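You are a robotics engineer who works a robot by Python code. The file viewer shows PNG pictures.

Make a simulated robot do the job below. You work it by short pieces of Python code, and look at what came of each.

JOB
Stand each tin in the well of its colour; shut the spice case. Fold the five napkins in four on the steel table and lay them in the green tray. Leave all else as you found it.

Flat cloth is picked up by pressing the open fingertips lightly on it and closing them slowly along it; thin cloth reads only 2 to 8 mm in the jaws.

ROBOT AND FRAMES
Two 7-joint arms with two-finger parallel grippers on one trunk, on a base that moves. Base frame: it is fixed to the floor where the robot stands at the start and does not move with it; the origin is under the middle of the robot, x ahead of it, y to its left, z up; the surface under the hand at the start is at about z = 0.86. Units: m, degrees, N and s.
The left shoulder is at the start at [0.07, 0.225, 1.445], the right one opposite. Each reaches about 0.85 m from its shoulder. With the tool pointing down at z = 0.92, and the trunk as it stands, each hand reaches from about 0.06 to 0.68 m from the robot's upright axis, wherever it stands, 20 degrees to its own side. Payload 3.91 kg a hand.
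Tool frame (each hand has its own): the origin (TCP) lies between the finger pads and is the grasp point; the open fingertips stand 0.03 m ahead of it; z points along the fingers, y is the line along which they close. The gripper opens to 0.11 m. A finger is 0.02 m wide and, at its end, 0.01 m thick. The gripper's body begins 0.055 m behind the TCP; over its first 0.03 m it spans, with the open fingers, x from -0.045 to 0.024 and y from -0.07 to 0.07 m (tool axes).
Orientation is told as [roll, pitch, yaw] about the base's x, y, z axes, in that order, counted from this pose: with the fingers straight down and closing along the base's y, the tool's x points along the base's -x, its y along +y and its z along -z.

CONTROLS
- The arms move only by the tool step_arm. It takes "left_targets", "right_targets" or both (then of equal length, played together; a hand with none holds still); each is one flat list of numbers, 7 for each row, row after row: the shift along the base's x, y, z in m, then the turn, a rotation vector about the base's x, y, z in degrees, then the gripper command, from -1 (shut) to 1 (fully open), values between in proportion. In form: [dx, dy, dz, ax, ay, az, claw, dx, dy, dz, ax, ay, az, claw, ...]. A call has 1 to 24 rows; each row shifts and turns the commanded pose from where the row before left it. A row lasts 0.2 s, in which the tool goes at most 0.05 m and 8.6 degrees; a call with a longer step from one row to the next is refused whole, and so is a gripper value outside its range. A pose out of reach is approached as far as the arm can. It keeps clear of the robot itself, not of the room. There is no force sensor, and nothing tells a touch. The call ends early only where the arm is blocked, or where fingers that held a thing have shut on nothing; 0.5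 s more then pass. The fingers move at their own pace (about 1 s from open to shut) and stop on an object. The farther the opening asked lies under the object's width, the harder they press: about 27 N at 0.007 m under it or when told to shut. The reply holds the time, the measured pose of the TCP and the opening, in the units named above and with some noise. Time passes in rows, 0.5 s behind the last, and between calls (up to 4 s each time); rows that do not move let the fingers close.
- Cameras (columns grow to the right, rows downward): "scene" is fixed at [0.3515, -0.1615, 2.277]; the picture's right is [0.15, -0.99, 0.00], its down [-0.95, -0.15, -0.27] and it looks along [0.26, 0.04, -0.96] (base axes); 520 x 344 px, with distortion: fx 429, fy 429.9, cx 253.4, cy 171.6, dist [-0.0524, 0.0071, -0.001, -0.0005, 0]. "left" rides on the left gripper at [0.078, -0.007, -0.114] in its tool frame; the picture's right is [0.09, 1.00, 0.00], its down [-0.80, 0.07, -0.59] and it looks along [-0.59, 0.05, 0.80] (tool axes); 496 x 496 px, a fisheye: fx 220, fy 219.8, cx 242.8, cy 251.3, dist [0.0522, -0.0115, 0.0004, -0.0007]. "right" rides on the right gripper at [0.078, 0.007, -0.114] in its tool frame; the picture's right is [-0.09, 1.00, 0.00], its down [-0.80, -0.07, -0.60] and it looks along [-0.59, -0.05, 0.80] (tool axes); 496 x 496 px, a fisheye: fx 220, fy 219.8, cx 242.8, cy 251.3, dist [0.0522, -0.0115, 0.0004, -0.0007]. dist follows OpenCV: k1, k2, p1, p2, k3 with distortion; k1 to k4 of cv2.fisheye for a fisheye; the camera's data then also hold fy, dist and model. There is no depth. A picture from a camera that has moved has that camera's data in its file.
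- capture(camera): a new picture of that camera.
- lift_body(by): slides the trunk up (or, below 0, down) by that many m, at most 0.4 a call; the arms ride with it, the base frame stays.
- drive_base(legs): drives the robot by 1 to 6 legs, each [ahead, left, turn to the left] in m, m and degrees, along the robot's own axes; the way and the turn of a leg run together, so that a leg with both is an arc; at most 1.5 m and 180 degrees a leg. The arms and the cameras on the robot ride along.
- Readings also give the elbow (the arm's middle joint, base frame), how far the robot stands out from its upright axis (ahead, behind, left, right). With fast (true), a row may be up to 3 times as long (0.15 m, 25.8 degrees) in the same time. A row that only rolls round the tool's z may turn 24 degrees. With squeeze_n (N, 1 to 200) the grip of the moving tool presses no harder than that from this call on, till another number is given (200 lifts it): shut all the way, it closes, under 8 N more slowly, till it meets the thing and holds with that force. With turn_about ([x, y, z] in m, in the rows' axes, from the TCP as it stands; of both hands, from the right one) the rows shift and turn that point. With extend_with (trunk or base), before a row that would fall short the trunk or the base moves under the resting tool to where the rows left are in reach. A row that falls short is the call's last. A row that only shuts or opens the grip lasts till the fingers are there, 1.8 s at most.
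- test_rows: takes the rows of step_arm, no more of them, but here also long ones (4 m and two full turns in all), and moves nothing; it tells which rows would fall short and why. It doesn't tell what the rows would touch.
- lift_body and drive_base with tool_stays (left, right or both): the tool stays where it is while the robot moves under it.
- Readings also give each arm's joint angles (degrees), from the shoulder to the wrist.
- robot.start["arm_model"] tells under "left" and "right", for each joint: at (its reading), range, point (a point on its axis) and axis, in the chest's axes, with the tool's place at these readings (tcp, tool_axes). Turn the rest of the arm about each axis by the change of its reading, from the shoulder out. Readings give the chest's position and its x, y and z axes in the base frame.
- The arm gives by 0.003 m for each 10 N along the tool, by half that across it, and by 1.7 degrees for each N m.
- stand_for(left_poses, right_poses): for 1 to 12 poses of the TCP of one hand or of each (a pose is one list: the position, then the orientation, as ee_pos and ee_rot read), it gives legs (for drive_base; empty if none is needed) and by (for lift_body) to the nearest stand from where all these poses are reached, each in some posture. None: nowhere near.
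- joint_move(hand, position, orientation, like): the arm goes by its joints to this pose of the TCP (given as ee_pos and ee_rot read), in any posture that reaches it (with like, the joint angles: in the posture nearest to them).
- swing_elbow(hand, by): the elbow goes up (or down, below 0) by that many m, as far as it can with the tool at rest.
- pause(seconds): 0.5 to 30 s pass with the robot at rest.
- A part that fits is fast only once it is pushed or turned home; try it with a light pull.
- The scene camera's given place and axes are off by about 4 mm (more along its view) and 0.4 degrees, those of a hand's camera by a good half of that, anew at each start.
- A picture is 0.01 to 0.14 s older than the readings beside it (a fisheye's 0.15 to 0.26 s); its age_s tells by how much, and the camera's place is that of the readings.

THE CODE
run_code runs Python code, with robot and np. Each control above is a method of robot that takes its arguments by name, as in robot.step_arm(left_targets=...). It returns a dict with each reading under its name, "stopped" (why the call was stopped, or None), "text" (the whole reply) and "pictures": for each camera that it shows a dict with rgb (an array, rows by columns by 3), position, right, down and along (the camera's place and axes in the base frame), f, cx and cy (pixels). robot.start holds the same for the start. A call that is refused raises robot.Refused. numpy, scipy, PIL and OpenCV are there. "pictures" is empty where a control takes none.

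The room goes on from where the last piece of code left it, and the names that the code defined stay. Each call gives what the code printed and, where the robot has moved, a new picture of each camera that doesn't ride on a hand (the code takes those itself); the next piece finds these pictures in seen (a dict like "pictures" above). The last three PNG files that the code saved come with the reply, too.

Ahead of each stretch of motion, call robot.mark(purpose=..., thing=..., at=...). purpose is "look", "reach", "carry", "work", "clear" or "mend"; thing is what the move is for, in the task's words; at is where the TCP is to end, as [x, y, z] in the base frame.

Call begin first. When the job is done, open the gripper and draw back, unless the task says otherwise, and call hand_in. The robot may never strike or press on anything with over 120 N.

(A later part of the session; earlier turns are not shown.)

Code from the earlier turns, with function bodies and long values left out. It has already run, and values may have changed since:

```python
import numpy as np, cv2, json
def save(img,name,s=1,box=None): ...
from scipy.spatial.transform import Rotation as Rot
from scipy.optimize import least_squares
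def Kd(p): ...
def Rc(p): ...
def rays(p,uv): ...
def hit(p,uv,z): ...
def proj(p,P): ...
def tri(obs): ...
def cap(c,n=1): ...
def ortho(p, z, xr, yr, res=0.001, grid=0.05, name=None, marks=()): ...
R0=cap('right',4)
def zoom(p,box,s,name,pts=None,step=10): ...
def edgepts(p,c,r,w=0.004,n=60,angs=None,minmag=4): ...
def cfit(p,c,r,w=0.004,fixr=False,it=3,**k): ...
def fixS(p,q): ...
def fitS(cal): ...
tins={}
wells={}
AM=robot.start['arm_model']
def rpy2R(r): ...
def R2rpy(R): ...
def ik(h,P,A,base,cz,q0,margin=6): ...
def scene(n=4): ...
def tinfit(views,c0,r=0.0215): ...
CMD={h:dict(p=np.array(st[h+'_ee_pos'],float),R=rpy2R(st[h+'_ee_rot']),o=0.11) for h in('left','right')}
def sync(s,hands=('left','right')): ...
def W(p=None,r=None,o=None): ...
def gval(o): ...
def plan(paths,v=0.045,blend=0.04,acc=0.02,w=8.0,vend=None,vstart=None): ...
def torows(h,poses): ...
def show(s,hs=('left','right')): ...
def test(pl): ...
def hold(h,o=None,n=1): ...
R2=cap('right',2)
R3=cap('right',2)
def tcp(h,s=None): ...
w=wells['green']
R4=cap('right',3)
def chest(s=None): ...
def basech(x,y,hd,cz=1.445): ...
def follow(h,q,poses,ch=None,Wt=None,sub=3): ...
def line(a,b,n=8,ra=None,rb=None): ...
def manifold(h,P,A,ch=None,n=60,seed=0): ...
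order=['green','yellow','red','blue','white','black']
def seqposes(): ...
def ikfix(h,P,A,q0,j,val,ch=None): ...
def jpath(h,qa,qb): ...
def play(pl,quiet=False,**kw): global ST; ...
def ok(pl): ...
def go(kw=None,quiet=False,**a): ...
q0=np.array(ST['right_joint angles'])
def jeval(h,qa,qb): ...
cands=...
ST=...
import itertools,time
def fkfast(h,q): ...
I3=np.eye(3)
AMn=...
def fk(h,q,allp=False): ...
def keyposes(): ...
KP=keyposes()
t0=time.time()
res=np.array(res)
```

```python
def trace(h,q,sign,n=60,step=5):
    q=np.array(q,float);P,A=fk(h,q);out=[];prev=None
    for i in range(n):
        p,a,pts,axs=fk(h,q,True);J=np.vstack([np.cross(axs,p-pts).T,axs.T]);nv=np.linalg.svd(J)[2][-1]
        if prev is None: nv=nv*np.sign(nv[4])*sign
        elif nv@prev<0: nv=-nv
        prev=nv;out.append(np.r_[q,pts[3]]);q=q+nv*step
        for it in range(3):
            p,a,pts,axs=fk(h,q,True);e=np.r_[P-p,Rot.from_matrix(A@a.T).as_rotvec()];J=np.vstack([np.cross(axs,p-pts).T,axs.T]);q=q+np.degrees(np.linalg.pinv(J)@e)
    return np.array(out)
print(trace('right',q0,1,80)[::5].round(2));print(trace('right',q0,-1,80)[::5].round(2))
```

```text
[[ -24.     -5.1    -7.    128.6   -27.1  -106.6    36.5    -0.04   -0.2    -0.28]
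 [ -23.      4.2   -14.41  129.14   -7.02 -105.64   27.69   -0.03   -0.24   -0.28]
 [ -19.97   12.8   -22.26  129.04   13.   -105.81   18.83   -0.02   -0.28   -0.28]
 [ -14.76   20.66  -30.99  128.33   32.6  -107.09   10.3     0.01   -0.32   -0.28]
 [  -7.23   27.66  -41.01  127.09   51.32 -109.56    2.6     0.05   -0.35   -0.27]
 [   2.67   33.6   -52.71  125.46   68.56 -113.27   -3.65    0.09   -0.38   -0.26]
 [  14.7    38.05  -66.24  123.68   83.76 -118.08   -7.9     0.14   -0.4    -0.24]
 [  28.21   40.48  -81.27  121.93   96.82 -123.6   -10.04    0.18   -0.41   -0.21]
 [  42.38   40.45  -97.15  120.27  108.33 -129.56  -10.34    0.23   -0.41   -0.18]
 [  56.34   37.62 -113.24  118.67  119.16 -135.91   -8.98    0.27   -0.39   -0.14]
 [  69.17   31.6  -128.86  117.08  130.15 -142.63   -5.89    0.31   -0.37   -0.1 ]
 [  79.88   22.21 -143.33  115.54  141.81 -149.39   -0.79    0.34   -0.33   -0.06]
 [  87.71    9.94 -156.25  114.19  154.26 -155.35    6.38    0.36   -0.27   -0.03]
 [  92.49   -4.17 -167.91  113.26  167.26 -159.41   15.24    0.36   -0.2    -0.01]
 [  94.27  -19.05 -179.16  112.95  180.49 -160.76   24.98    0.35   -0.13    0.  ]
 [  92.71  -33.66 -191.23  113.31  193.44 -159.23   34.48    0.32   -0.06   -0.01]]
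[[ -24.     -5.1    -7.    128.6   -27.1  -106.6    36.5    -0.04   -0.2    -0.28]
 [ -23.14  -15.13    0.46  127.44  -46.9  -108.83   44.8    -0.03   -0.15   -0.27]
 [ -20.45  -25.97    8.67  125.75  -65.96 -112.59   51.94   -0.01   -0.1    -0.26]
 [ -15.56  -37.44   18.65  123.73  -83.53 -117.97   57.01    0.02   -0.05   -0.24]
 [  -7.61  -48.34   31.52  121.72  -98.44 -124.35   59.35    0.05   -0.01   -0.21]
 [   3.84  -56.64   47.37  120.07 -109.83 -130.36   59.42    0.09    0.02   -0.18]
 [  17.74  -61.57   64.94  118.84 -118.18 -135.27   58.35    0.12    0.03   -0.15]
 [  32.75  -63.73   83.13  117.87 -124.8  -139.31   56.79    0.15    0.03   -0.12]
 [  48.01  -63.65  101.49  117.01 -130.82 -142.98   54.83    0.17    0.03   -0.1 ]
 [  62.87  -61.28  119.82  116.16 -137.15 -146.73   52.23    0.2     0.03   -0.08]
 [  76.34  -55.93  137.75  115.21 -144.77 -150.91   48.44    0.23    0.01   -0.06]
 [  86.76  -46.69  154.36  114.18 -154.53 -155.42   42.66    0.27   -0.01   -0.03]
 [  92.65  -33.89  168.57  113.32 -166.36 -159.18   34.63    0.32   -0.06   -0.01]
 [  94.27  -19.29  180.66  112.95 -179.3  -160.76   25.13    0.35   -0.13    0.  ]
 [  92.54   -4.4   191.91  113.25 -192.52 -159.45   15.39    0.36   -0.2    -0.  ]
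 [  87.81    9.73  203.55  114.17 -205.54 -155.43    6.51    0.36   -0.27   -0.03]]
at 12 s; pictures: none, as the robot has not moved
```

```python
print(trace('right',q0,1,16)[::2,[4,7,8,9]].round(3))
s=robot.swing_elbow(hand='right',by=-0.02);ST=s;print(s['text'])
q0=np.array(ST['right_joint angles'])
for P,like in cands[:4]:
    q,e=ikfix('right',P,rpy2R([0,0,-6]),like,0,like[0]);ev=jeval('right',q0,q);print(np.round(ev,2))
    if ev[2]<1.0: continue
    try:
        s=robot.joint_move(hand='right',position=P,orientation=[0,0,-6],like=like);ST=s;print(P,like,s['text']);break
    except robot.Refused as e: print(P,like,e)
```

```text
[[-27.1    -0.038  -0.197  -0.281]
 [-19.082  -0.038  -0.216  -0.282]
 [-11.042  -0.036  -0.234  -0.283]
 [ -3.001  -0.032  -0.252  -0.284]
 [  5.02   -0.026  -0.269  -0.283]
 [ 12.999  -0.018  -0.285  -0.283]
 [ 20.911  -0.008  -0.3    -0.282]
 [ 28.731   0.003  -0.315  -0.28 ]]
clock: 12.3
left_ee_pos: [0.6975, 0.499, 1.1016]
left_ee_rot: [-0.2, 0.1, 0.0]
left_opening: 0.11
left_joint angles: [102.1, 87.1, -117.7, 109.9, -75.1, -4.6, 112.0]
left_elbow: [0.437, 0.593, 1.443]
right_ee_pos: [0.6451, -0.0742, 1.0501]
right_ee_rot: [0.0, -0.2, -6.1]
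right_opening: 0.043
right_joint angles: [-24.0, -5.2, -6.9, 128.6, -27.1, -106.5, 36.4]
right_elbow: [0.3, -0.126, 1.164]
trunk travel left (down, up): [-0.94, 0.0]
robot x, y, heading: [0.3334, 0.0674, 0.1]
stands out: [0.42, 0.26, 0.59, 0.28]
chest position: [0.336, 0.0719, 1.4448]
chest axes: [[1.0, 0.0001, -0.0022], [-0.0001, 1.0, -0.0017], [0.0022, 0.0017, 1.0]]
[ 0.12 32.21  1.    0.75 -0.2 ]
[0.62, -0.41, 1.05] [44, 98, -78, 110, -57, -5, 107] it found no way there; nothing moved
[ 0.14 36.4   1.04  0.75 -0.2 ]
[0.63, -0.3, 1.05] [48, 86, -77, 122, -67, -16, 127] it found no way there; nothing moved
[ 0.11 33.42  1.03  0.74 -0.2 ]
[0.63, -0.3, 1.05] [30, 86, -59, 122, -68, -16, 126] it found no way there; nothing moved
[ 0.1  28.61  0.99  0.73 -0.2 ]
at 12 s; pictures: scene
```

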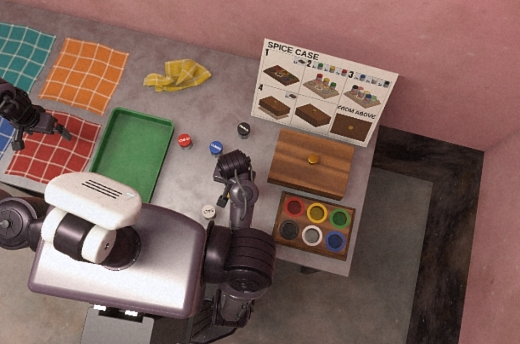

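```python
P=[float(w[0]),float(w[1]),1.02]
q,e=ikfix('right',P,rpy2R([0,0,-6]),[-7,3,36,99,50,-99,-80],4,45);print(q.round(0),e,np.round(jeval('right',q0,q),3));print(jpath('right',q0,q).round(3))
print([fk('right',q0+(q-q0)*t,True)[2][3].round(3) for t in np.linspace(0,1,6)])
try:
    s=robot.joint_move(hand='right',position=P,orientation=[0,0,-6],like=[float(x) for x in q]);ST=s;print(s['text'])
except robot.Refused as e: print(e)
```

```text
[ -10.    7.   35.  106.   45. -106.  -72.] 6.547596275552973e-17 [ 0.035  5.744  1.012  0.658 -0.196]
[[ 0.641 -0.075  1.052  0.274]
 [ 0.65  -0.119  1.037  2.256]
 [ 0.656 -0.164  1.026  4.247]
 [ 0.658 -0.21   1.018  5.403]
 [ 0.657 -0.257  1.014  5.744]
 [ 0.653 -0.302  1.012  5.306]
 [ 0.644 -0.346  1.013  4.143]
 [ 0.633 -0.387  1.016  2.319]
 [ 0.618 -0.425  1.02     nan]]
[array([-0.038, -0.196, -0.281]), array([-0.025, -0.212, -0.287]), array([-0.011, -0.228, -0.291]), array([ 0.002, -0.243, -0.293]), array([ 0.015, -0.259, -0.295]), array([ 0.028, -0.274, -0.294])]
it found no way there; nothing moved
at 12 s; pictures: scene
```

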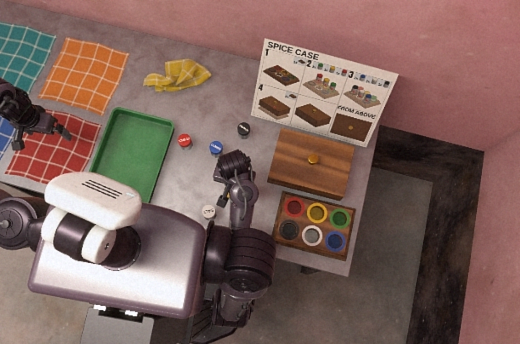

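```python
sync(ST,['right']);CMD['right']['R']=rpy2R([0,0,-6]);P0=CMD['right']['p']
for P in([0.645,-0.02,1.02],[0.645,0.02,1.02],[0.69,0.0,1.02],[0.72,-0.03,1.02],[0.72,0.03,1.03],[0.76,-0.05,1.03],[0.62,-0.01,1.02]):
    q=follow('right',q0,line(P0,P,4))[-1];el=fk('right',q,True)[2][3]
    print(P,q.round(0),el.round(3),np.hypot(*el[:2]).round(3),ok(plan({'right':[W(P)]})))
```

```text
[0.645, -0.02, 1.02] [ -19.   -0.  -18.  120.  -27. -103.   49.] [-0.016 -0.219 -0.289] 0.219 True
[0.645, 0.02, 1.02] [ -15.    0.  -25.  116.  -27. -104.   56.] [ 0.003 -0.219 -0.294] 0.219 True
[0.69, 0.0, 1.02] [ -10.   -3.  -19.  111.  -26. -104.   49.] [ 0.031 -0.203 -0.298] 0.205 True
[0.72, -0.03, 1.02] [  -7.   -5.  -12.  109.  -25. -104.   42.] [ 0.049 -0.196 -0.298] 0.202 True
[0.72, 0.03, 1.03] [  -3.   -6.  -21.  105.  -24. -106.   51.] [ 0.069 -0.187 -0.298] 0.2 True
[0.76, -0.05, 1.03] [  -0.   -7.   -7.  104.  -25. -106.   37.] [ 0.084 -0.189 -0.297] 0.206 True
[0.62, -0.01, 1.02] [ -22.    3.  -21.  123.  -28. -102.   54.] [-0.032 -0.232 -0.285] 0.234 True
at 12 s; pictures: scene
```

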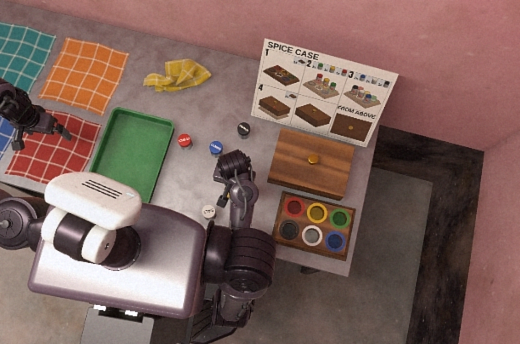

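```python
robot.mark(purpose='mend',thing='green tin (free the elbow from the body)',at=[0.61,-0.015,1.035])
go(right=[W([0.61,-0.015,1.035])])
q0=np.array(ST['right_joint angles']);print(fk('right',q0,True)[2][3])
robot.mark(purpose='carry',thing='green tin',at=[w[0],w[1],0.934])
for P,like in [([0.62,-0.40,1.05],[60,96,-92,111,-59,-7,108]),([0.62,-0.40,1.06],[45,98,-78,110,-57,-5,107])]+cands[1:3]:
    q,e=ikfix('right',P,rpy2R([0,0,-6]),like,0,like[0]);ev=jeval('right',q0,q);print(np.round(ev,3))
    if ev[2]<0.998: continue
    try:
        s=robot.joint_move(hand='right',position=P,orientation=[0,0,-6],like=like);ST=s;print(P,like,s['text']);break
    except robot.Refused as e: print(P,like,e)
```

```text
rows 4 t 13.6
  right pos [0.6099, -0.015, 1.0348] rot [0.0, -0.2, -6.0] open 0.043 err mm [-0.1  0.  -0.2] q [-25.5, 3.2, -21.1, 127.3, -27.5, -103.5, 53.3]
[-0.0471 -0.2354 -0.2789]
[ 0.108 26.776  0.992  0.707 -0.235]
[ 0.102 25.279  0.99   0.698 -0.235]
[ 0.088 28.64   1.017  0.692 -0.235]
[0.63, -0.3, 1.05] [48, 86, -77, 122, -67, -16, 127] it found no way there; nothing moved
[ 0.08  26.199  1.012  0.687 -0.235]
[0.63, -0.3, 1.05] [30, 86, -59, 122, -68, -16, 126] it found no way there; nothing moved
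at 14 s; pictures: scene
```

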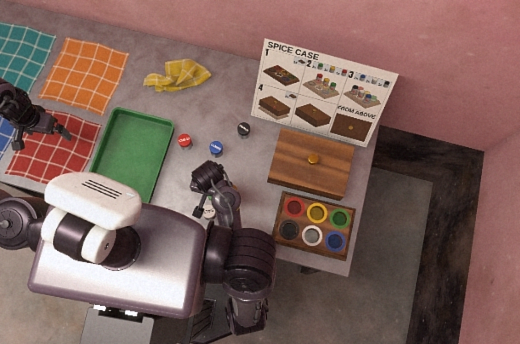

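```python
done=False
for z,j5 in((1.02,45),(1.02,30),(1.03,15)):
    P=[float(w[0]),float(w[1]),z]
    q,e=ikfix('right',P,rpy2R([0,0,-6]),[-7,3,36,99,50,-99,-80],4,j5);ev=jeval('right',q0,q);print(q.round(0),np.round(ev,3))
    if ev[2]<0.992: continue
    try:
        s=robot.joint_move(hand='right',position=P,orientation=[0,0,-6],like=[float(x) for x in q]);ST=s;print(s['text']);done=True;break
    except robot.Refused as e: print(e)
```

```text
[ -10.    7.   35.  106.   45. -106.  -72.] [ 0.056  7.035  1.008  0.665 -0.235]
it found no way there; nothing moved
[  -8.    3.   40.  108.   30. -105.  -63.] [ 0.063  5.949  1.015  0.673 -0.235]
it found no way there; nothing moved
[  -6.   -1.   45.  110.   15. -106.  -54.] [ 0.068  6.194  1.024  0.68  -0.235]
it found no way there; nothing moved
at 14 s; pictures: scene
```

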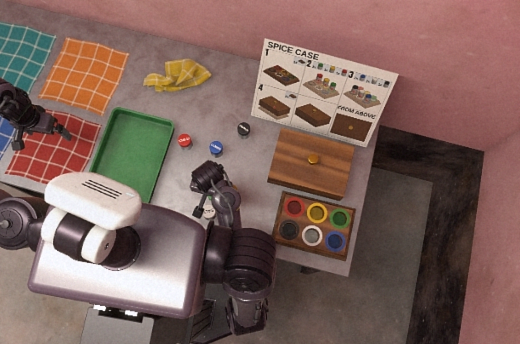

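```python
tries=[([float(w[0]),float(w[1]),1.06],None)]
P=[0.64,-0.15,1.01];q,e=ikfix('right',P,rpy2R([0,0,-6]),q0,4,35);print(q.round(0),np.round(jeval('right',q0,q),3));tries.append((P,[float(x) for x in q]))
for P,like in tries:
    try:
        s=robot.joint_move(hand='right',position=P,orientation=[0,0,-6],**({'like':like} if like else {}));ST=s;print(P,s['text']);break
    except robot.Refused as e: print(P,e)
```

```text
[-24.  12. -13. 124.  35. -99. -12.] [ 0.008  1.904  1.01   0.64  -0.235]
[0.6180626000335853, -0.4245545083615177, 1.06] it found no way there; nothing moved
[0.64, -0.15, 1.01] it found no way there; nothing moved
at 14 s; pictures: scene
```

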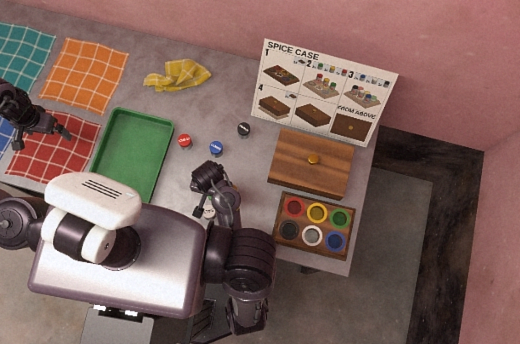

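```python
print(trace('right',q0,1,28)[::3,[4,5,7,8,9]].round(3));print(trace('right',q0,-1,10)[::3,[4,5,7,8,9]].round(3))
s=robot.swing_elbow(hand='right',by=0.015);ST=s;print(s['text'])
```

```text
[[ -27.5   -103.5     -0.047   -0.235   -0.279]
 [ -15.438 -102.816   -0.04    -0.26    -0.28 ]
 [  -3.399 -102.526   -0.029   -0.282   -0.28 ]
 [   8.551 -102.606   -0.014   -0.301   -0.28 ]
 [  20.344 -103.049    0.003   -0.318   -0.279]
 [  31.913 -103.866    0.024   -0.333   -0.278]
 [  43.185 -105.084    0.047   -0.345   -0.276]
 [  54.082 -106.736    0.073   -0.354   -0.272]
 [  64.518 -108.859    0.1     -0.361   -0.266]
 [  74.403 -111.469    0.129   -0.366   -0.257]]
[[ -27.5   -103.5     -0.047   -0.235   -0.279]
 [ -39.518 -104.627   -0.051   -0.209   -0.277]
 [ -51.417 -106.269   -0.052   -0.18    -0.273]
 [ -63.104 -108.516   -0.049   -0.148   -0.267]]
clock: 14.4
left_ee_pos: [0.6974, 0.4991, 1.1016]
left_ee_rot: [-0.2, 0.1, 0.0]
left_opening: 0.11
left_joint angles: [102.1, 87.1, -117.6, 109.9, -75.2, -4.6, 112.1]
left_elbow: [0.437, 0.593, 1.442]
right_ee_pos: [0.61, -0.0149, 1.0351]
right_ee_rot: [0.0, -0.2, -6.1]
right_opening: 0.043
right_joint angles: [-26.0, 0.5, -18.9, 127.1, -33.4, -104.2, 55.9]
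right_elbow: [0.288, -0.151, 1.166]
trunk travel left (down, up): [-0.94, 0.0]
robot x, y, heading: [0.3334, 0.0674, 0.1]
stands out: [0.42, 0.26, 0.59, 0.28]
chest position: [0.3357, 0.0721, 1.4443]
chest axes: [[1.0, 0.0001, -0.002], [-0.0001, 1.0, -0.0018], [0.002, 0.0018, 1.0]]
at 14 s; pictures: scene
```

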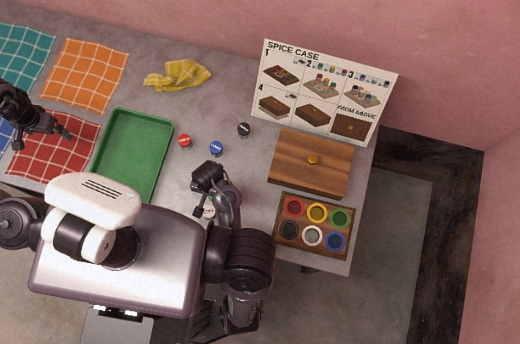

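```python
s=robot.swing_elbow(hand='right',by=-0.03);ST=s;print(s['right_joint angles'],s['right_elbow'])
q0=np.array(ST['right_joint angles']);print(fk('right',q0,True)[2][3])
for P,like in [([0.62,-0.40,1.06],[60,96,-92,111,-59,-7,108])]+cands[1:3]:
    q,e=ikfix('right',P,rpy2R([0,0,-6]),like,0,like[0]);ev=jeval('right',q0,q);print(np.round(ev,3))
    if ev[2]<0.998: continue
    try:
        s=robot.joint_move(hand='right',position=P,orientation=[0,0,-6],like=like);ST=s;print(P,like,s['text']);break
    except robot.Refused as e: print(P,like,e)
```

```text
[-25.9, 0.5, -18.9, 127.1, -33.4, -104.2, 55.9] [0.289, -0.151, 1.166]
[-0.0489 -0.222  -0.2783]
[ 0.107 26.799  0.998  0.708 -0.222]
[0.62, -0.4, 1.06] [60, 96, -92, 111, -59, -7, 108] it found no way there; nothing moved
[ 0.089 28.348  1.018  0.691 -0.222]
[0.63, -0.3, 1.05] [48, 86, -77, 122, -67, -16, 127] it found no way there; nothing moved
[ 0.078 25.78   1.012  0.686 -0.222]
[0.63, -0.3, 1.05] [30, 86, -59, 122, -68, -16, 126] it found no way there; nothing moved
at 15 s; pictures: scene
```

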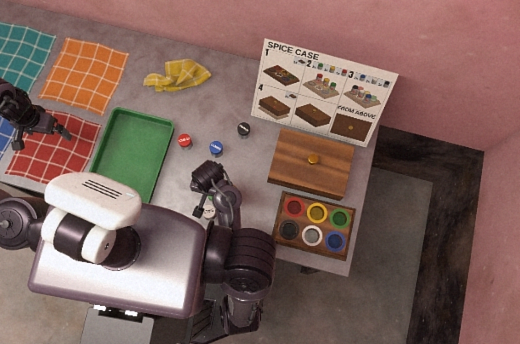

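```python
sync(ST,['right']);CMD['right']['R']=rpy2R([0,0,-6]);P0=CMD['right']['p']
for xv,z in((0.70,1.0),(0.74,1.035),(0.78,1.035),(0.82,1.035)):
    pl=plan({'right':[W([xv,-0.03,z]),W([xv,-0.40,z]),W([w[0],w[1],1.0]),W([w[0],w[1],0.935])]},blend=0.08)
    Q=follow('right',q0,pl['right']);El=np.array([fk('right',q,True)[2][3] for q in Q]);print(xv,z,El[::2,:2].round(2).tolist());print(ok(pl))
```

```text
0.7 1.0 [[-0.03, -0.21], [0.02, -0.2], [0.02, -0.19], [0.03, -0.17], [0.07, -0.18], [0.11, -0.22], [0.1, -0.21], [0.07, -0.22]]
TEST: right hand would fall short: row 6, 7, 8, 9, 10, 11, 12 (row 6: the arm would meet the robot's body; short by 0.011 m and 0.0 degrees; another posture of the arm reaches the last pose; with extend_with the robot looks for a place from which the rows are in reach)
False
0.74 1.035 [[-0.03, -0.21], [0.03, -0.18], [0.06, -0.18], [0.07, -0.18], [0.09, -0.18], [0.13, -0.21], [0.13, -0.23], [0.1, -0.21], [0.07, -0.22]]
TEST: right hand would fall short: row 6, 7, 8, 9, 10, 11, 12, 13 (row 6: the arm would meet the robot's body; short by 0.032 m and 0.0 degrees; another posture of the arm reaches the last pose; with extend_with the robot looks for a place from which the rows are in reach)
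False
0.78 1.035 [[-0.03, -0.21], [0.04, -0.18], [0.09, -0.18], [0.1, -0.18], [0.12, -0.19], [0.14, -0.21], [0.15, -0.24], [0.14, -0.24], [0.11, -0.21], [0.07, -0.22]]
TEST: right hand would fall short: row 7, 8, 9, 10, 11, 12, 13, 14, 15 (row 7: the arm would meet the robot's body; short by 0.031 m and 0.0 degrees; another posture of the arm reaches the last pose; with extend_with the robot looks for a place from which the rows are in reach)
False
0.82 1.035 [[-0.03, -0.21], [0.04, -0.18], [0.11, -0.18], [0.14, -0.19], [0.15, -0.2], [0.16, -0.23], [0.18, -0.26], [0.16, -0.26], [0.13, -0.23], [0.09, -0.21], [0.07, -0.23]]
TEST: right hand would fall short: row 8, 9, 10, 11, 12, 13, 14, 15, 16, 17, 18 (row 8: the arm would meet the robot's body; short by 0.031 m and 0.0 degrees; another posture of the arm reaches the last pose; with extend_with the robot looks for a place from which the rows are in reach)
False
at 15 s; pictures: scene
```

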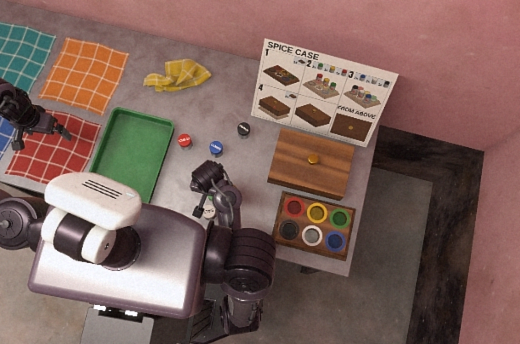

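```python
res=[]
for x,y,hd in itertools.product((0.22,0.27,0.33,0.38),(-0.12,-0.05,0.0,0.07),(0,-15,-30,-45)):
    q=q0.copy()
    for t in np.linspace(0,1,7)[1:]:
        q=follow('right',q,[(P0,rpy2R([0,0,-6]))],basech(0.3334+(x-0.3334)*t,0.0674+(y-0.0674)*t,hd*t),sub=1)[0]
    Q=follow('right',q,line(P0,[w[0],w[1],0.985],8)+line([w[0],w[1],0.985],[w[0],w[1],0.935],1),basech(x,y,hd),sub=1)
    res.append([x,y,hd,*q,Q[:,1].min(),Q[-1,1],Q[-1,3]])
res=np.array(res);print(res[np.argsort(-res[:,10])].round(2)[:30])
```

```text
[[   0.38   -0.05  -30.     -7.6    -8.7   -59.93  100.39  -37.6  -107.78   71.99   -8.52   -0.62   96.67]
 [   0.33    0.    -30.     -4.73  -11.06  -49.83   98.44  -37.55 -107.54   62.15   -8.8     1.47   82.83]
 [   0.27    0.    -15.     -1.07  -10.96  -36.89   98.35  -33.43 -107.03   60.56   -8.87    2.25   84.43]
 [   0.38    0.    -30.    -10.83   -5.14  -52.53  106.9   -39.2  -108.44   65.55   -9.16   -0.42   92.09]
 [   0.22   -0.05    0.      3.65  -10.93  -28.86   95.43  -28.79 -106.11   63.65   -9.2    -0.35   90.77]
 [   0.27    0.07  -15.     -5.27   -8.73  -26.73  105.37  -34.87 -107.85   50.85   -9.44    7.01   75.72]
 [   0.38    0.    -45.     -8.32  -10.11  -60.07   99.01  -41.91 -108.23   61.3    -9.44    0.27   78.02]
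 [   0.33    0.07  -30.     -8.1    -8.4   -39.23  105.25  -39.17 -108.38   52.28   -9.47    5.02   73.78]
 [   0.22    0.      0.     -0.58   -8.93  -22.49  101.75  -29.95 -107.06   57.54   -9.58    2.41   86.12]
 [   0.38   -0.05  -45.     -6.52  -13.37  -67.44   93.16  -40.23 -107.06   67.62   -9.87   -0.5    83.4 ]
 [   0.33   -0.12  -15.      0.44  -15.16  -56.1    90.12  -31.09 -105.33   78.27   -9.88   -1.34  103.42]
 [   0.22    0.07    0.     -5.32   -8.01  -12.2   108.46  -31.01 -107.53   47.41   -9.94    8.65   77.12]
 [   0.38    0.07  -30.    -15.34   -2.73  -40.76  113.93  -40.72 -108.37   54.63  -10.      2.51   83.34]
 [   0.38    0.07  -45.    -10.63   -7.81  -48.96  105.    -43.55 -109.     51.09  -10.14    2.81   67.79]
 [   0.38   -0.12  -30.     -3.55  -15.85  -68.85   89.15  -34.75 -105.52   79.2   -10.16    1.43  100.83]
 [   0.22    0.07  -15.      3.45  -11.72  -24.66   95.64  -33.53 -106.63   49.11  -10.43   10.89   64.29]
 [   0.33   -0.05  -15.     -5.28   -8.63  -47.97  101.58  -33.64 -107.43   71.25  -10.47   -3.13   99.56]
 [   0.27   -0.05  -15.      2.49  -13.99  -43.23   91.77  -31.99 -105.76   66.42  -10.65    0.41   88.86]
 [   0.33   -0.05  -30.     -2.03  -14.52  -56.61   92.02  -35.94 -106.27   68.15  -10.76    0.3    87.49]
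 [   0.38   -0.12  -15.     -4.4   -10.71  -60.95   96.79  -32.38 -106.69   83.4   -10.81   -1.97  110.89]
 [   0.33    0.    -15.     -9.46   -5.49  -40.95  108.26  -35.06 -107.95   64.93  -10.96   -2.31   95.2 ]
 [   0.22   -0.12    0.     10.36  -15.61  -36.24   84.31  -26.63 -103.57   70.63  -11.74   -1.79   94.98]
 [   0.33    0.07  -15.    -14.99   -3.68  -29.5   115.57  -36.38 -107.68   54.08  -11.76    1.86   86.81]
 [   0.27   -0.12    0.      3.58  -12.82  -40.97   92.36  -27.74 -105.47   74.99  -11.96   -5.27  103.64]
 [   0.22    0.    -15.      6.97  -14.56  -33.83   88.66  -31.98 -105.11   57.82  -12.07    5.69   73.61]
 [   0.27    0.07  -30.      1.59  -14.    -37.37   93.32  -37.19 -106.68   50.49  -12.46    6.98   59.52]
 [   0.27   -0.05    0.     -3.54   -7.91  -33.11  103.45  -29.85 -107.2    67.73  -12.51   -5.46   99.46]
 [   0.33    0.07  -45.     -3.4   -13.89  -48.37   94.93  -41.67 -107.59   50.14  -12.79    2.07   55.36]
 [   0.27    0.      0.     -8.39   -5.92  -26.23  109.89  -30.98 -107.52   61.23  -12.94   -3.23   94.88]
 [   0.27    0.07    0.    -14.26   -5.63  -14.96  116.84  -31.95 -107.07   50.11  -13.41    2.85   86.17]]
at 15 s; pictures: none, as the robot has not moved
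```

```python
for roll in(-8,-12,-16,10):
    pl=plan({'right':[W([0.625,-0.13,1.02],[roll,0,-6]),W([0.625,-0.32,1.01],[roll,0,-6]),W([w[0],w[1],0.995],[0,0,-6]),W([w[0],w[1],0.935])]},blend=0.05)
    Q=follow('right',q0,pl['right']);print(roll,Q[:,1].round(0),Q[-1].round(0));print(ok(pl))
```

```text
-8 [ -0.   0.   1.  -0.  -4.  -7.  -9. -10. -12.  -9.  -6.  -5.  -4.] [ -2.  -4.  58.  95. -32. -90. -20.]
TEST: right hand would fall short: row 6, 7, 8, 9, 10 (row 6: the arm would meet the robot's body; short by 0.026 m and 0.0 degrees; another posture of the arm reaches the last pose; with extend_with the robot looks for a place from which the rows are in reach)
False
-12 [  0.   2.   4.   5.   2.  -1.  -3.  -5. -10.  -9.  -6.  -5.  -4.] [ -2.  -4.  58.  94. -35. -90. -18.]
TEST: right hand would fall short: row 7, 8, 9, 10 (row 7: the arm would meet the robot's body; short by 0.02 m and 0.0 degrees; another posture of the arm reaches the last pose; with extend_with the robot looks for a place from which the rows are in reach)
False
-16 [ 1.  3.  7.  9.  7.  5.  3.  0. -8. -9. -6. -4. -3.] [ -2.  -3.  59.  94. -37. -90. -16.]
True
10 [ -2.  -9. -21. -28. -30. -29. -25. -20. -15.  -9.  -6.  -5.  -5.] [ -3.  -5.  56.  96. -22. -90. -28.]
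TEST: right hand would fall short: row 3, 4, 5, 6, 7, 8, 9, 10 (row 3: the arm would meet the robot's body; short by 0.016 m and 1.0 degrees; another posture of the arm reaches the last pose; with extend_with the robot looks for a place from which the rows are in reach)
False
at 15 s; pictures: scene
```

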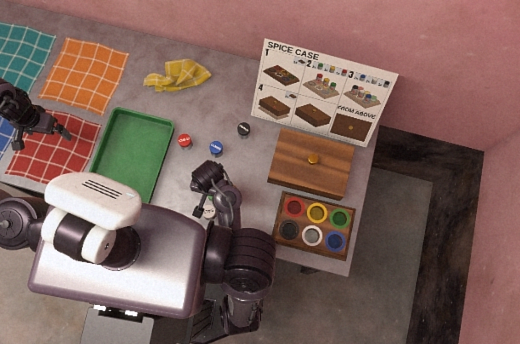

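```python
robot.mark(purpose='carry',thing='green tin',at=[w[0],w[1],0.934])
go(right=[W([0.625,-0.13,1.02],[-18,0,-6]),W([0.625,-0.33,1.01],[-18,0,-6]),W([w[0],w[1],0.995],[0,0,-6]),W([w[0]-0.001,w[1],0.972])],blend=0.05)
def align(k,name='a.png'):
    p=cap('right',2);P,A=tcp('right')
    ct=cfit(p,P+A@[0.0,-0.0026,0.0097],0.022,w=0.003,fixr=True)
    out={};E=[ct[2]]
    for kk in wells:
        try:
            c=cfit(p,wells[kk]+[-0.0015,-0.002,0],0.0338,w=0.004,fixr=True);out[kk]=c;print('  ',kk,c[0].round(4),c[3]);E.append(c[2])
        except Exception as e: pass
    print('tin',ct[0].round(4),ct[3],'tcp',P)
    zoom(p,(100,20,420,290),4,name,np.vstack(E));return p,ct,out
R5,ct,out=align('green')
```

```text
rows 12 t 18.3
  right pos [0.6166, -0.4242, 0.9722] rot [0.0, 0.0, -6.0] open 0.043 err mm [-0.5  0.4  0.2] q [-2.5, -6.6, 56.1, 102.8, -14.4, -96.1, -36.0]
   red [ 0.6308 -0.2742  0.8887] 22
   yellow [ 0.6218 -0.3518  0.8887] 11
   green [ 0.6191 -0.429   0.8887] 22
   white [ 0.5462 -0.3445  0.8887] 10
   blue [ 0.5438 -0.4211  0.8887] 18
   black [ 0.5547 -0.2669  0.8887] 13
tin [ 0.6163 -0.427   0.9625] 49 tcp [ 0.6166 -0.4242  0.9722]
at 18 s; pictures: scene, a.png
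```

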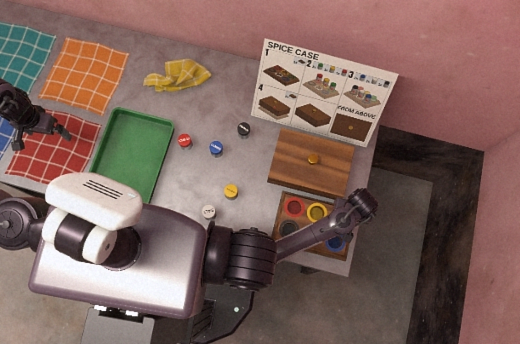

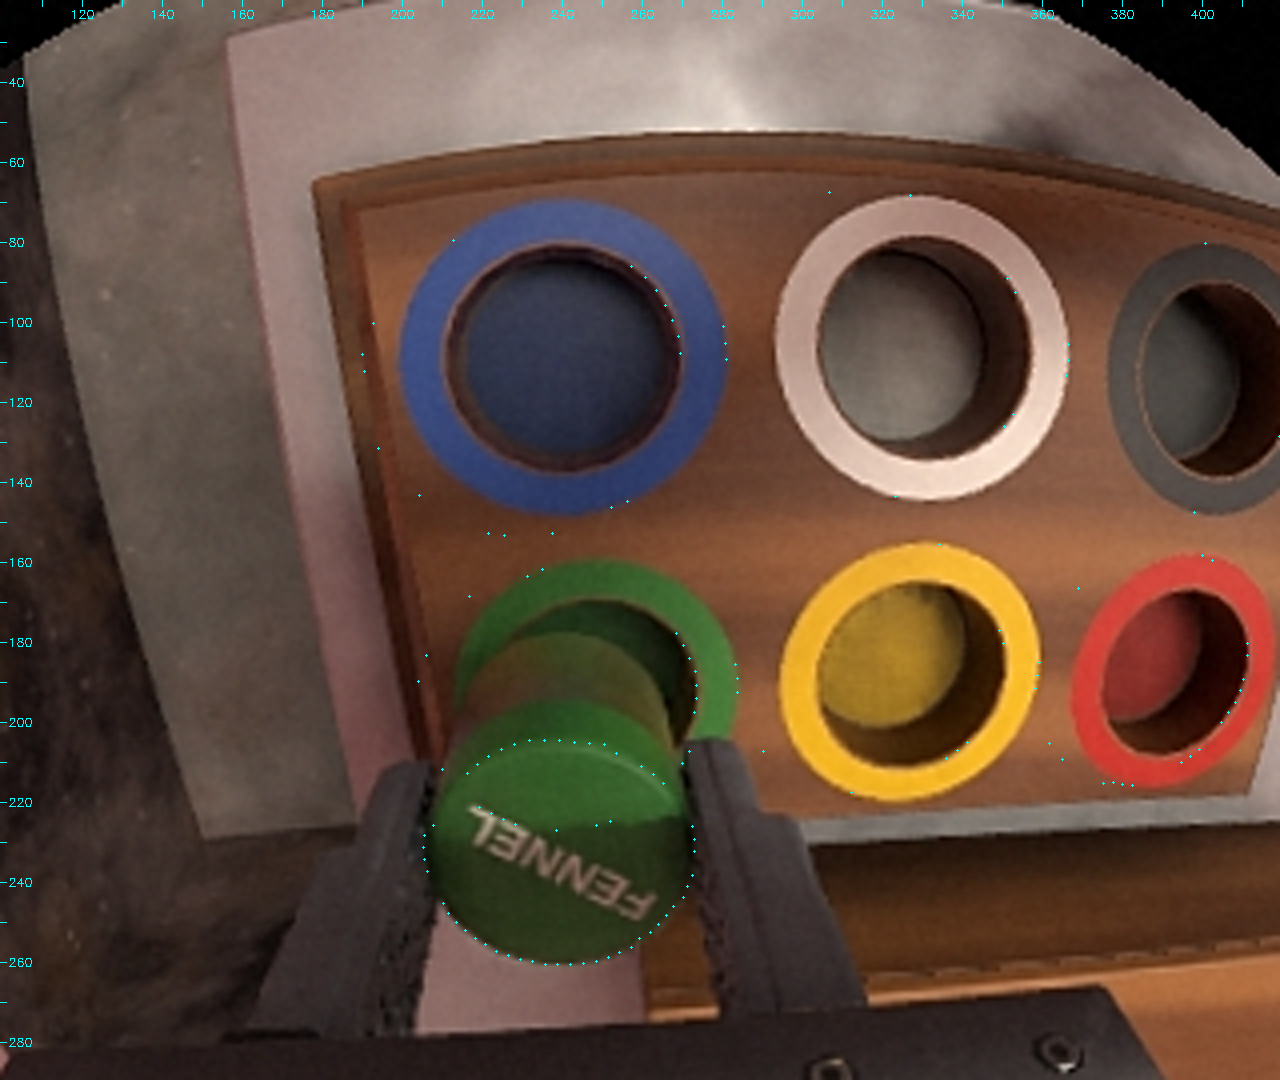

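```python
uv5={'blue':(240.5,108.5),'white':(330,106.5),'yellow':(327,187.5),'red':(393,187),'green':(249,192)}
ED={}
for k,uv in uv5.items():
    c5=cfit(R5,hit(R5,uv,0.8887),0.035,w=0.004);c4=cfit(R4,wells[k]+[-0.001,-0.002,0],0.0338);c0=cfit(R0,wells[k],0.0335,w=0.003)
    print(k,c5[0].round(4),round(c5[1],4),c5[3],c4[0].round(4),round(c4[1],4))
    views=[R5,R4];E=[c5[2],c4[2]];ED[k]=[(R5,c5[2]),(R4,c4[2]),(R0,c0[2])]
    f=lambda q: np.concatenate([np.linalg.norm(hit(p,e,q[2])[:,:2]-q[:2],axis=1)-q[3] for p,e in zip(views,E)])
    s=least_squares(f,[*c5[0],0.033],loss='cauchy',f_scale=0.0005);print('    ',s.x.round(4),np.std(s.fun).round(5))
for k in('white','yellow'):
    print(k,tinfit([R2,R3,R4],tins[k]+[-0.002,-0.002,0]).round(4))
```

```text
blue [ 0.5406 -0.4119  0.8887] 0.034 60 [ 0.5386 -0.4219  0.8887] 0.034
     [ 0.5403 -0.4118  0.8969  0.0326] 0.00025
white [ 0.548  -0.3338  0.8887] 0.034 60 [ 0.546  -0.3437  0.8887] 0.0341
     [ 0.5474 -0.3368  0.8965  0.0328] 0.00029
yellow [ 0.6257 -0.3414  0.8887] 0.0339 60 [ 0.6237 -0.3507  0.8887] 0.034
     [ 0.6224 -0.344   0.8961  0.0328] 0.00022
red [ 0.6331 -0.2636  0.8887] 0.0339 60 [ 0.6309 -0.2726  0.8887] 0.0338
     [ 0.6296 -0.2687  0.8956  0.0328] 0.00028
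green [ 0.619  -0.4195  0.8887] 0.0343 40 [ 0.6166 -0.4289  0.8887] 0.0339
     [ 0.6154 -0.419   0.8966  0.0327] 0.00029
    [0.5692 0.0027 0.9133] 0.022 59
    [0.5694 0.0033 0.9133] 0.0222 58
    [0.5693 0.0053 0.9133] 0.0215 59
white [0.5697 0.0038 0.9152 0.0216]
    [ 0.648  -0.0577  0.9133] 0.0219 60
    [ 0.6487 -0.0574  0.9133] 0.0222 60
    [ 0.648  -0.0548  0.9133] 0.0215 58
yellow [ 0.6476 -0.0558  0.9154  0.0216]
at 18 s; pictures: none, as the robot has not moved
```

```python
S2=scene(3)
for k in('red','yellow','black'): print(k,wells[k].round(4),cfit(S2,wells[k],0.024)[0].round(4))
ZW=0.894
wellsC={}
for k,uv in uv5.items(): wellsC[k]=cfit(R5,hit(R5,uv,ZW),0.0332,w=0.003)[0]
wellsC['black']=wellsC['red']+wellsC['white']-wellsC['yellow']
print(wellsC)
c=cfit(R5,[*wellsC['blue'][:2],0.868],0.0235,w=0.0025);print('floor',c[:2])
d=wellsC['green']-ct[0];print(d)
P=CMD['right']['p']+[d[0],d[1],0];P[2]=0.967
go(right=[W(P)],v=0.02)
def align(k,name='a.png'):
    p=cap('right',2);P,A=tcp('right')
    ct=cfit(p,P+A@[0.0,-0.0026,0.0075],0.0216,w=0.003,fixr=True)
    out={};E=[ct[2]]
    for kk in wells:
        try:
            c=cfit(p,wellsC[kk],0.0332,w=0.0045,fixr=True);out[kk]=c;print('  ',kk,(1000*(c[0]-wellsC[kk])).round(1),c[3],end=';');E.append(c[2])
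        except Exception as e: pass
    d=out[k][0]-ct[0];print('\ntin',ct[0].round(4),ct[3],'tcp',P,'d mm',(d[:2]*1000).round(1))
    zoom(p,(100,20,420,290),3,name,np.vstack(E));return p,d,out
R6,d,out=align('green')
```

```text
red [ 0.6324 -0.271   0.8887] [ 0.6324 -0.2709  0.8887]
yellow [ 0.6252 -0.3477  0.8887] [ 0.6255 -0.3475  0.8887]
black [ 0.5561 -0.2644  0.8887] [ 0.5574 -0.2643  0.8887]
{'blue': array([ 0.5406, -0.4118,  0.894 ]), 'white': array([ 0.5478, -0.3359,  0.894 ]), 'yellow': array([ 0.6234, -0.3433,  0.894 ]), 'red': array([ 0.6307, -0.2675,  0.894 ]), 'green': array([ 0.6169, -0.4192,  0.894 ]), 'black': array([ 0.555 , -0.2601,  0.894 ])}
floor (array([ 0.5382, -0.4114,  0.868 ]), np.float64(0.023974918762972718))
[ 0.0006  0.0077 -0.0685]
rows 1 t 19.7
  right pos [0.6179, -0.4165, 0.9658] rot [0.0, 0.0, -6.0] open 0.043 err mm [ 0.2  0.3 -1.2] q [-3.4, -7.3, 55.0, 102.9, -14.2, -95.0, -35.1]
   red [-0.9 -1.1  0. ] 59;   yellow [-1. -1.  0.] 59;   green [-1.  -0.6  0. ] 38;   white [-0.7 -1.   0. ] 60;   blue [-0.7 -0.7  0. ] 60;   black [-0.8 -1.1  0. ] 60;
tin [ 0.6162 -0.4191  0.9583] 46 tcp [ 0.6179 -0.4165  0.9658] d mm [-0.4 -0.7]
at 20 s; pictures: scene, a.png
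```

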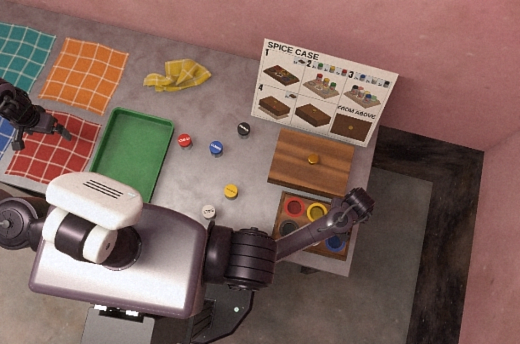

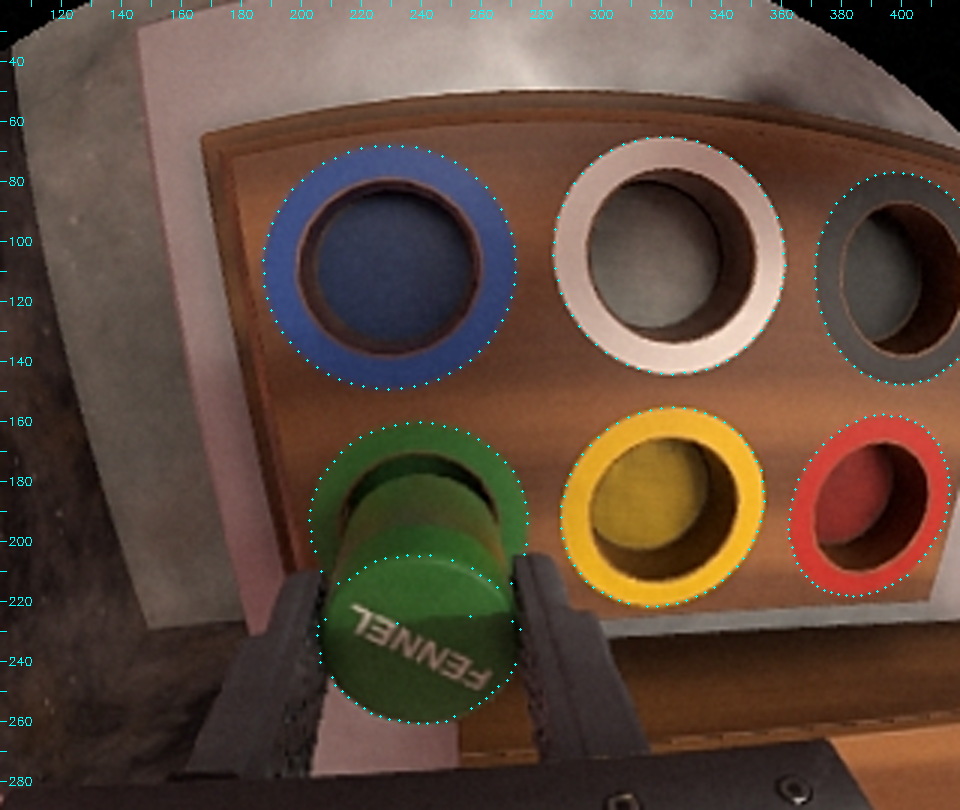

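```python
P=CMD['right']['p']+[d[0],d[1],0];P[2]=0.9355
go(right=[W(P)],v=0.015)
pa=cap('right',1)
robot.mark(purpose='clear',thing='green tin',at=[P[0],P[1],1.02])
play({'right':hold('right',0.06,1)})
pb=cap('right',1)
save(np.hstack([pa['rgb'][100:300,130:400],pb['rgb'][100:300,130:400]]),'a.png',3)
print(cfit(pa,[P[0]-.002,P[1]-.002,0.928],0.0216)[:2],cfit(pb,[P[0]-.002,P[1]-.002,0.928],0.0216)[:2])
pl=plan({'right':[W([P[0],P[1],0.975]),W([P[0]+0.01,P[1]-0.0,1.03],[-14,0,-6],0.07)]});print(ok(pl),follow('right',ST['right_joint angles'],pl['right']).round(0))
```

```text
rows 3 t 20.8
  right pos [0.6169, -0.418, 0.935] rot [0.0, 0.0, -6.1] open 0.043 err mm [-0.4 -0.5 -0.5] q [-4.4, -6.4, 54.2, 97.8, -13.9, -90.0, -34.4]
rows 1 t 21.5
  right pos [0.6168, -0.4173, 0.9349] rot [-0.1, 0.1, -6.1] open 0.0599 err mm [-0.5  0.2 -0.6] q [-4.5, -6.4, 54.0, 97.9, -13.9, -90.0, -34.3]
(array([ 0.615 , -0.4202,  0.928 ]), np.float64(0.021693993979694817)) (array([ 0.6148, -0.4195,  0.928 ]), np.float64(0.02153112571000263))
True [[ -4.  -6.  54. 100. -14. -93. -34.]
 [ -4.  -6.  53. 105. -14. -96. -33.]
 [-10.  -3.  46. 110. -13. -96. -27.]
 [-13.  -0.  41. 113. -12. -96. -22.]
 [-15.   1.  39. 115. -12. -97. -20.]]
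at 22 s; pictures: scene, a.png
```

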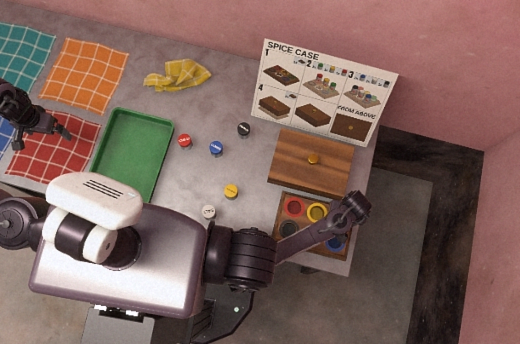

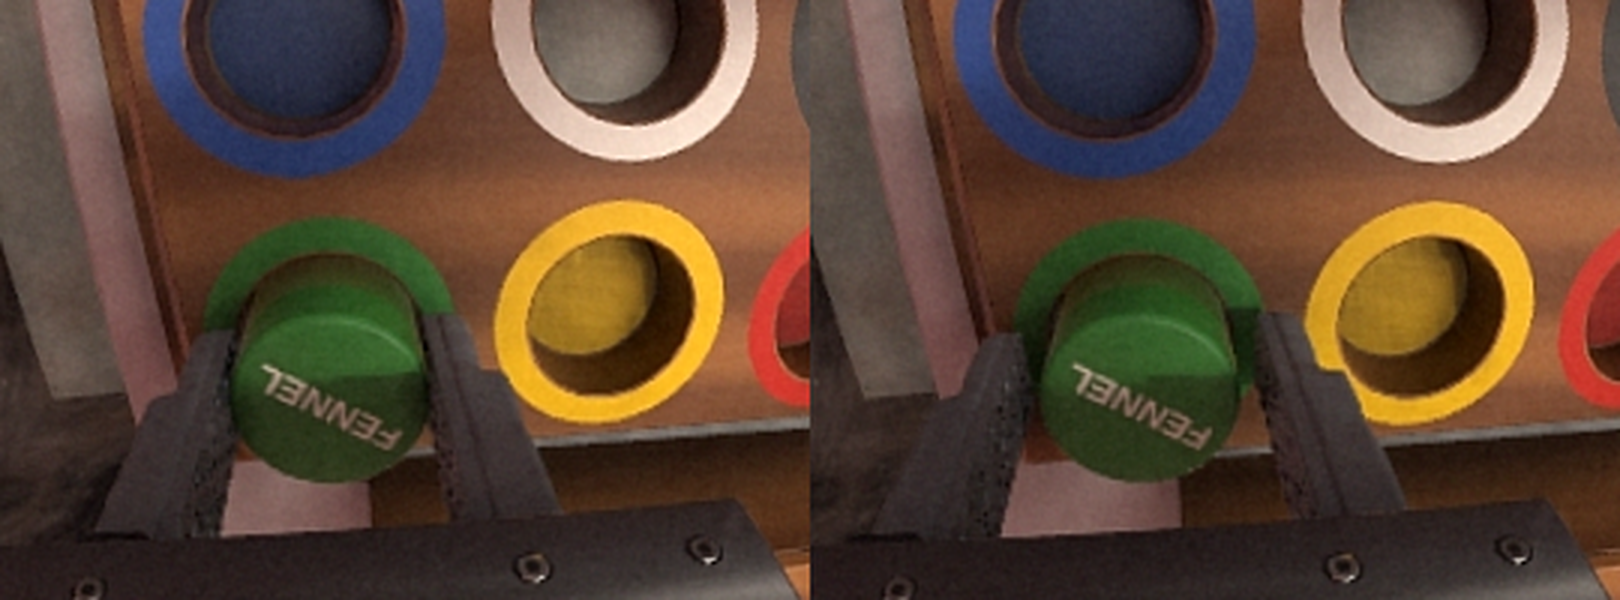

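```python
go(right=[W([P[0],P[1],0.98]),W([P[0]+0.01,P[1]+0.02,1.035],[-24,0,-6],0.07)])
q0=np.array(ST['right_joint angles']);y=np.array([0.648,-0.054,0.915])
robot.mark(purpose='reach',thing='yellow tin',at=[y[0],y[1],0.922])
Pt=[y[0],y[1],1.0]
M=manifold('right',Pt,rpy2R([0,0,20]),n=120);M=M[M[:,9]>1.25]
for m in M[np.argsort(M[:,0])][::3]: print(m.round(2),np.round(jeval('right',q0,m[:7]),3))
```

```text
rows 6 t 23.2
  right pos [0.6274, -0.3975, 1.0348] rot [-24.3, 0.1, -6.2] open 0.07 err mm [ 0.1  0.  -0.2] q [-27.8, 14.3, 25.0, 119.7, -8.0, -94.3, -2.0]
[ 52.82  40.37 -86.19 113.06 -81.   -33.65 139.01   0.59  -0.33   1.3 ] [ 0.219 40.78   1.     0.835 -0.308]
[ 52.82  40.37 -86.19 113.06 -81.   -33.65 139.01   0.59  -0.33   1.3 ] [ 0.219 40.78   1.     0.835 -0.308]
[ 52.82  40.37 -86.19 113.06 -81.   -33.65 139.01   0.59  -0.33   1.3 ] [ 0.219 40.781  1.     0.835 -0.308]
[ 52.82  40.37 -86.2  113.06 -81.   -33.64 139.01   0.59  -0.33   1.3 ] [ 0.219 40.781  1.     0.835 -0.308]
[ 53.39  40.4  -86.87 113.13 -80.65 -33.39 139.15   0.59  -0.33   1.3 ] [ 0.22  41.03   1.     0.836 -0.308]
[ 63.12  39.78 -98.34 114.1  -74.27 -29.01 141.78   0.62  -0.33   1.33] [ 0.247 45.285  1.     0.847 -0.308]
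[  78.99   35.27 -117.09  115.68  -62.8   -22.    147.22    0.65   -0.31    1.39] [ 0.302 52.8    1.     0.859 -0.308]
at 23 s; pictures: scene
```

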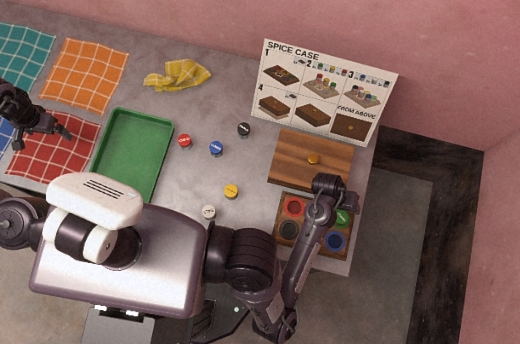

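```python
for Pt,like in [([0.63,-0.22,1.02],[62,76,-93,120,-66,-21,133]),([0.63,-0.28,1.03],[58,85,-88,122,-63,-17,128]),([0.63,-0.28,1.03],[40,85,-68,122,-65,-17,128])]:
    q,e=ikfix('right',Pt,rpy2R([0,0,0]),like,0,like[0]);ev=jeval('right',q0,q);print(q.round(0),np.round(ev,3))
    try:
        s=robot.joint_move(hand='right',position=Pt,orientation=[0,0,0],like=[float(x) for x in q]);ST=s;print(Pt,s['text']);break
    except robot.Refused as e: print(Pt,e)
```

```text
[ 62.  75. -96. 123. -65. -24. 133.] [ 0.287 47.222  1.02   0.853 -0.308]
[0.63, -0.22, 1.02] clock: 27.5
left_ee_pos: [0.6975, 0.4984, 1.1019]
left_ee_rot: [-0.1, 0.1, 0.0]
left_opening: 0.11
left_joint angles: [102.2, 87.3, -117.6, 109.9, -75.2, -4.6, 111.8]
left_elbow: [0.436, 0.593, 1.442]
right_ee_pos: [0.6302, -0.2205, 1.0197]
right_ee_rot: [-0.1, -0.3, 0.1]
right_opening: 0.07
right_joint angles: [58.6, 76.4, -93.0, 124.5, -64.8, -24.8, 132.7]
right_elbow: [0.479, -0.442, 1.397]
trunk travel left (down, up): [-0.94, 0.0]
robot x, y, heading: [0.3334, 0.0674, 0.1]
stands out: [0.42, 0.26, 0.59, 0.58]
chest position: [0.3367, 0.0701, 1.4444]
chest axes: [[1.0, 0.0001, -0.0027], [-0.0001, 1.0, -0.0004], [0.0027, 0.0004, 1.0]]
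at 28 s; pictures: scene
```

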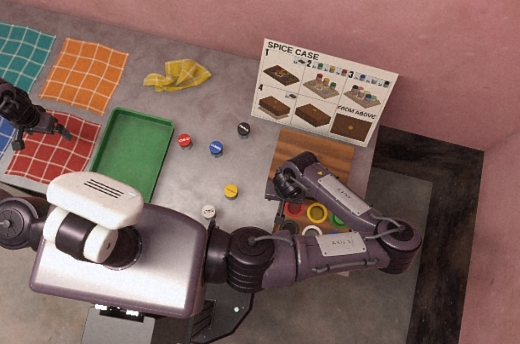

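```python
sync(ST,['right']);CMD['right']['R']=rpy2R([0,0,0])
for k in wellsC: wellsC[k]=wellsC[k]+[-0.0008,-0.0009,0]
p=cap('right',2);S3=scene(3)
for k in('yellow','white','blue','red','black'):
    c=cfit(S3,[*tins[k][:2],0.915],0.0215);s=''
    try: c2=cfit(p,[*tins[k][:2],0.915],0.0216);s=(c2[0].round(4),c2[3])
    except Exception as e: pass
    print(k,c[0].round(4),c[3],s)
TP={'yellow':([0.649,-0.054],10),'red':([0.800,0.132],30),'blue':([0.791,0.022],20),'white':([0.570,0.005],15),'black':([0.873,-0.061],10)}
q=np.array(ST['right_joint angles']);cur=(CMD['right']['p'],0)
for k,(xy,yaw) in TP.items():
    wv=wellsC[k];ps=line(cur[0],[*xy,0.985],6,[0,0,cur[1]],[0,0,yaw])+line([*xy,0.985],[*xy,0.922],2,[0,0,yaw])+line([*xy,0.922],[*xy,1.005],2,[0,0,yaw])+line([*xy,1.005],[*wv[:2],1.005],6,[0,0,yaw],[0,0,-6])+line([*wv[:2],1.005],[*wv[:2],0.935],2)+line([*wv[:2],0.935],[*wv[:2],0.985],2)
    Q=follow('right',q,ps);q=Q[-1];cur=([*wv[:2],0.985],-6);print(k,Q.min(0).round(0),Q.max(0).round(0))
save(p['rgb'],'r.png',2)
```

```text
yellow [ 0.6498 -0.0558  0.915 ] 58 (array([ 0.6485, -0.0547,  0.915 ]), 58)
white [0.571  0.0039 0.915 ] 60 (array([0.5703, 0.0056, 0.915 ]), 55)
blue [0.7905 0.0194 0.915 ] 46 (array([0.7879, 0.0192, 0.915 ]), 50)
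red [0.7987 0.1294 0.915 ] 51 (array([0.7964, 0.1291, 0.915 ]), 51)
black [ 0.8719 -0.0626  0.915 ] 46 (array([ 0.8723, -0.063 ,  0.915 ]), 20)
yellow [ 50.  37. -99. 102. -78. -34. 112.] [ 60.  90. -93. 123. -44. -14. 152.]
red [ 48. -10. -99.  41. -79. -25. 110.] [ 69.  81. -90. 119. -48. -15. 139.]
blue [  44.   14. -104.   66.  -78.  -25.  100.] [ 66. 106. -89. 120. -31.  -8. 135.]
white [  42.   28. -101.  106.  -87.  -45.  106.] [ 53. 101. -93. 132. -34. -18. 166.]
black [ 40.  15. -98.  47. -76. -30. 110.] [ 68.  91. -85. 130. -39. -13. 136.]
at 28 s; pictures: r.png
```

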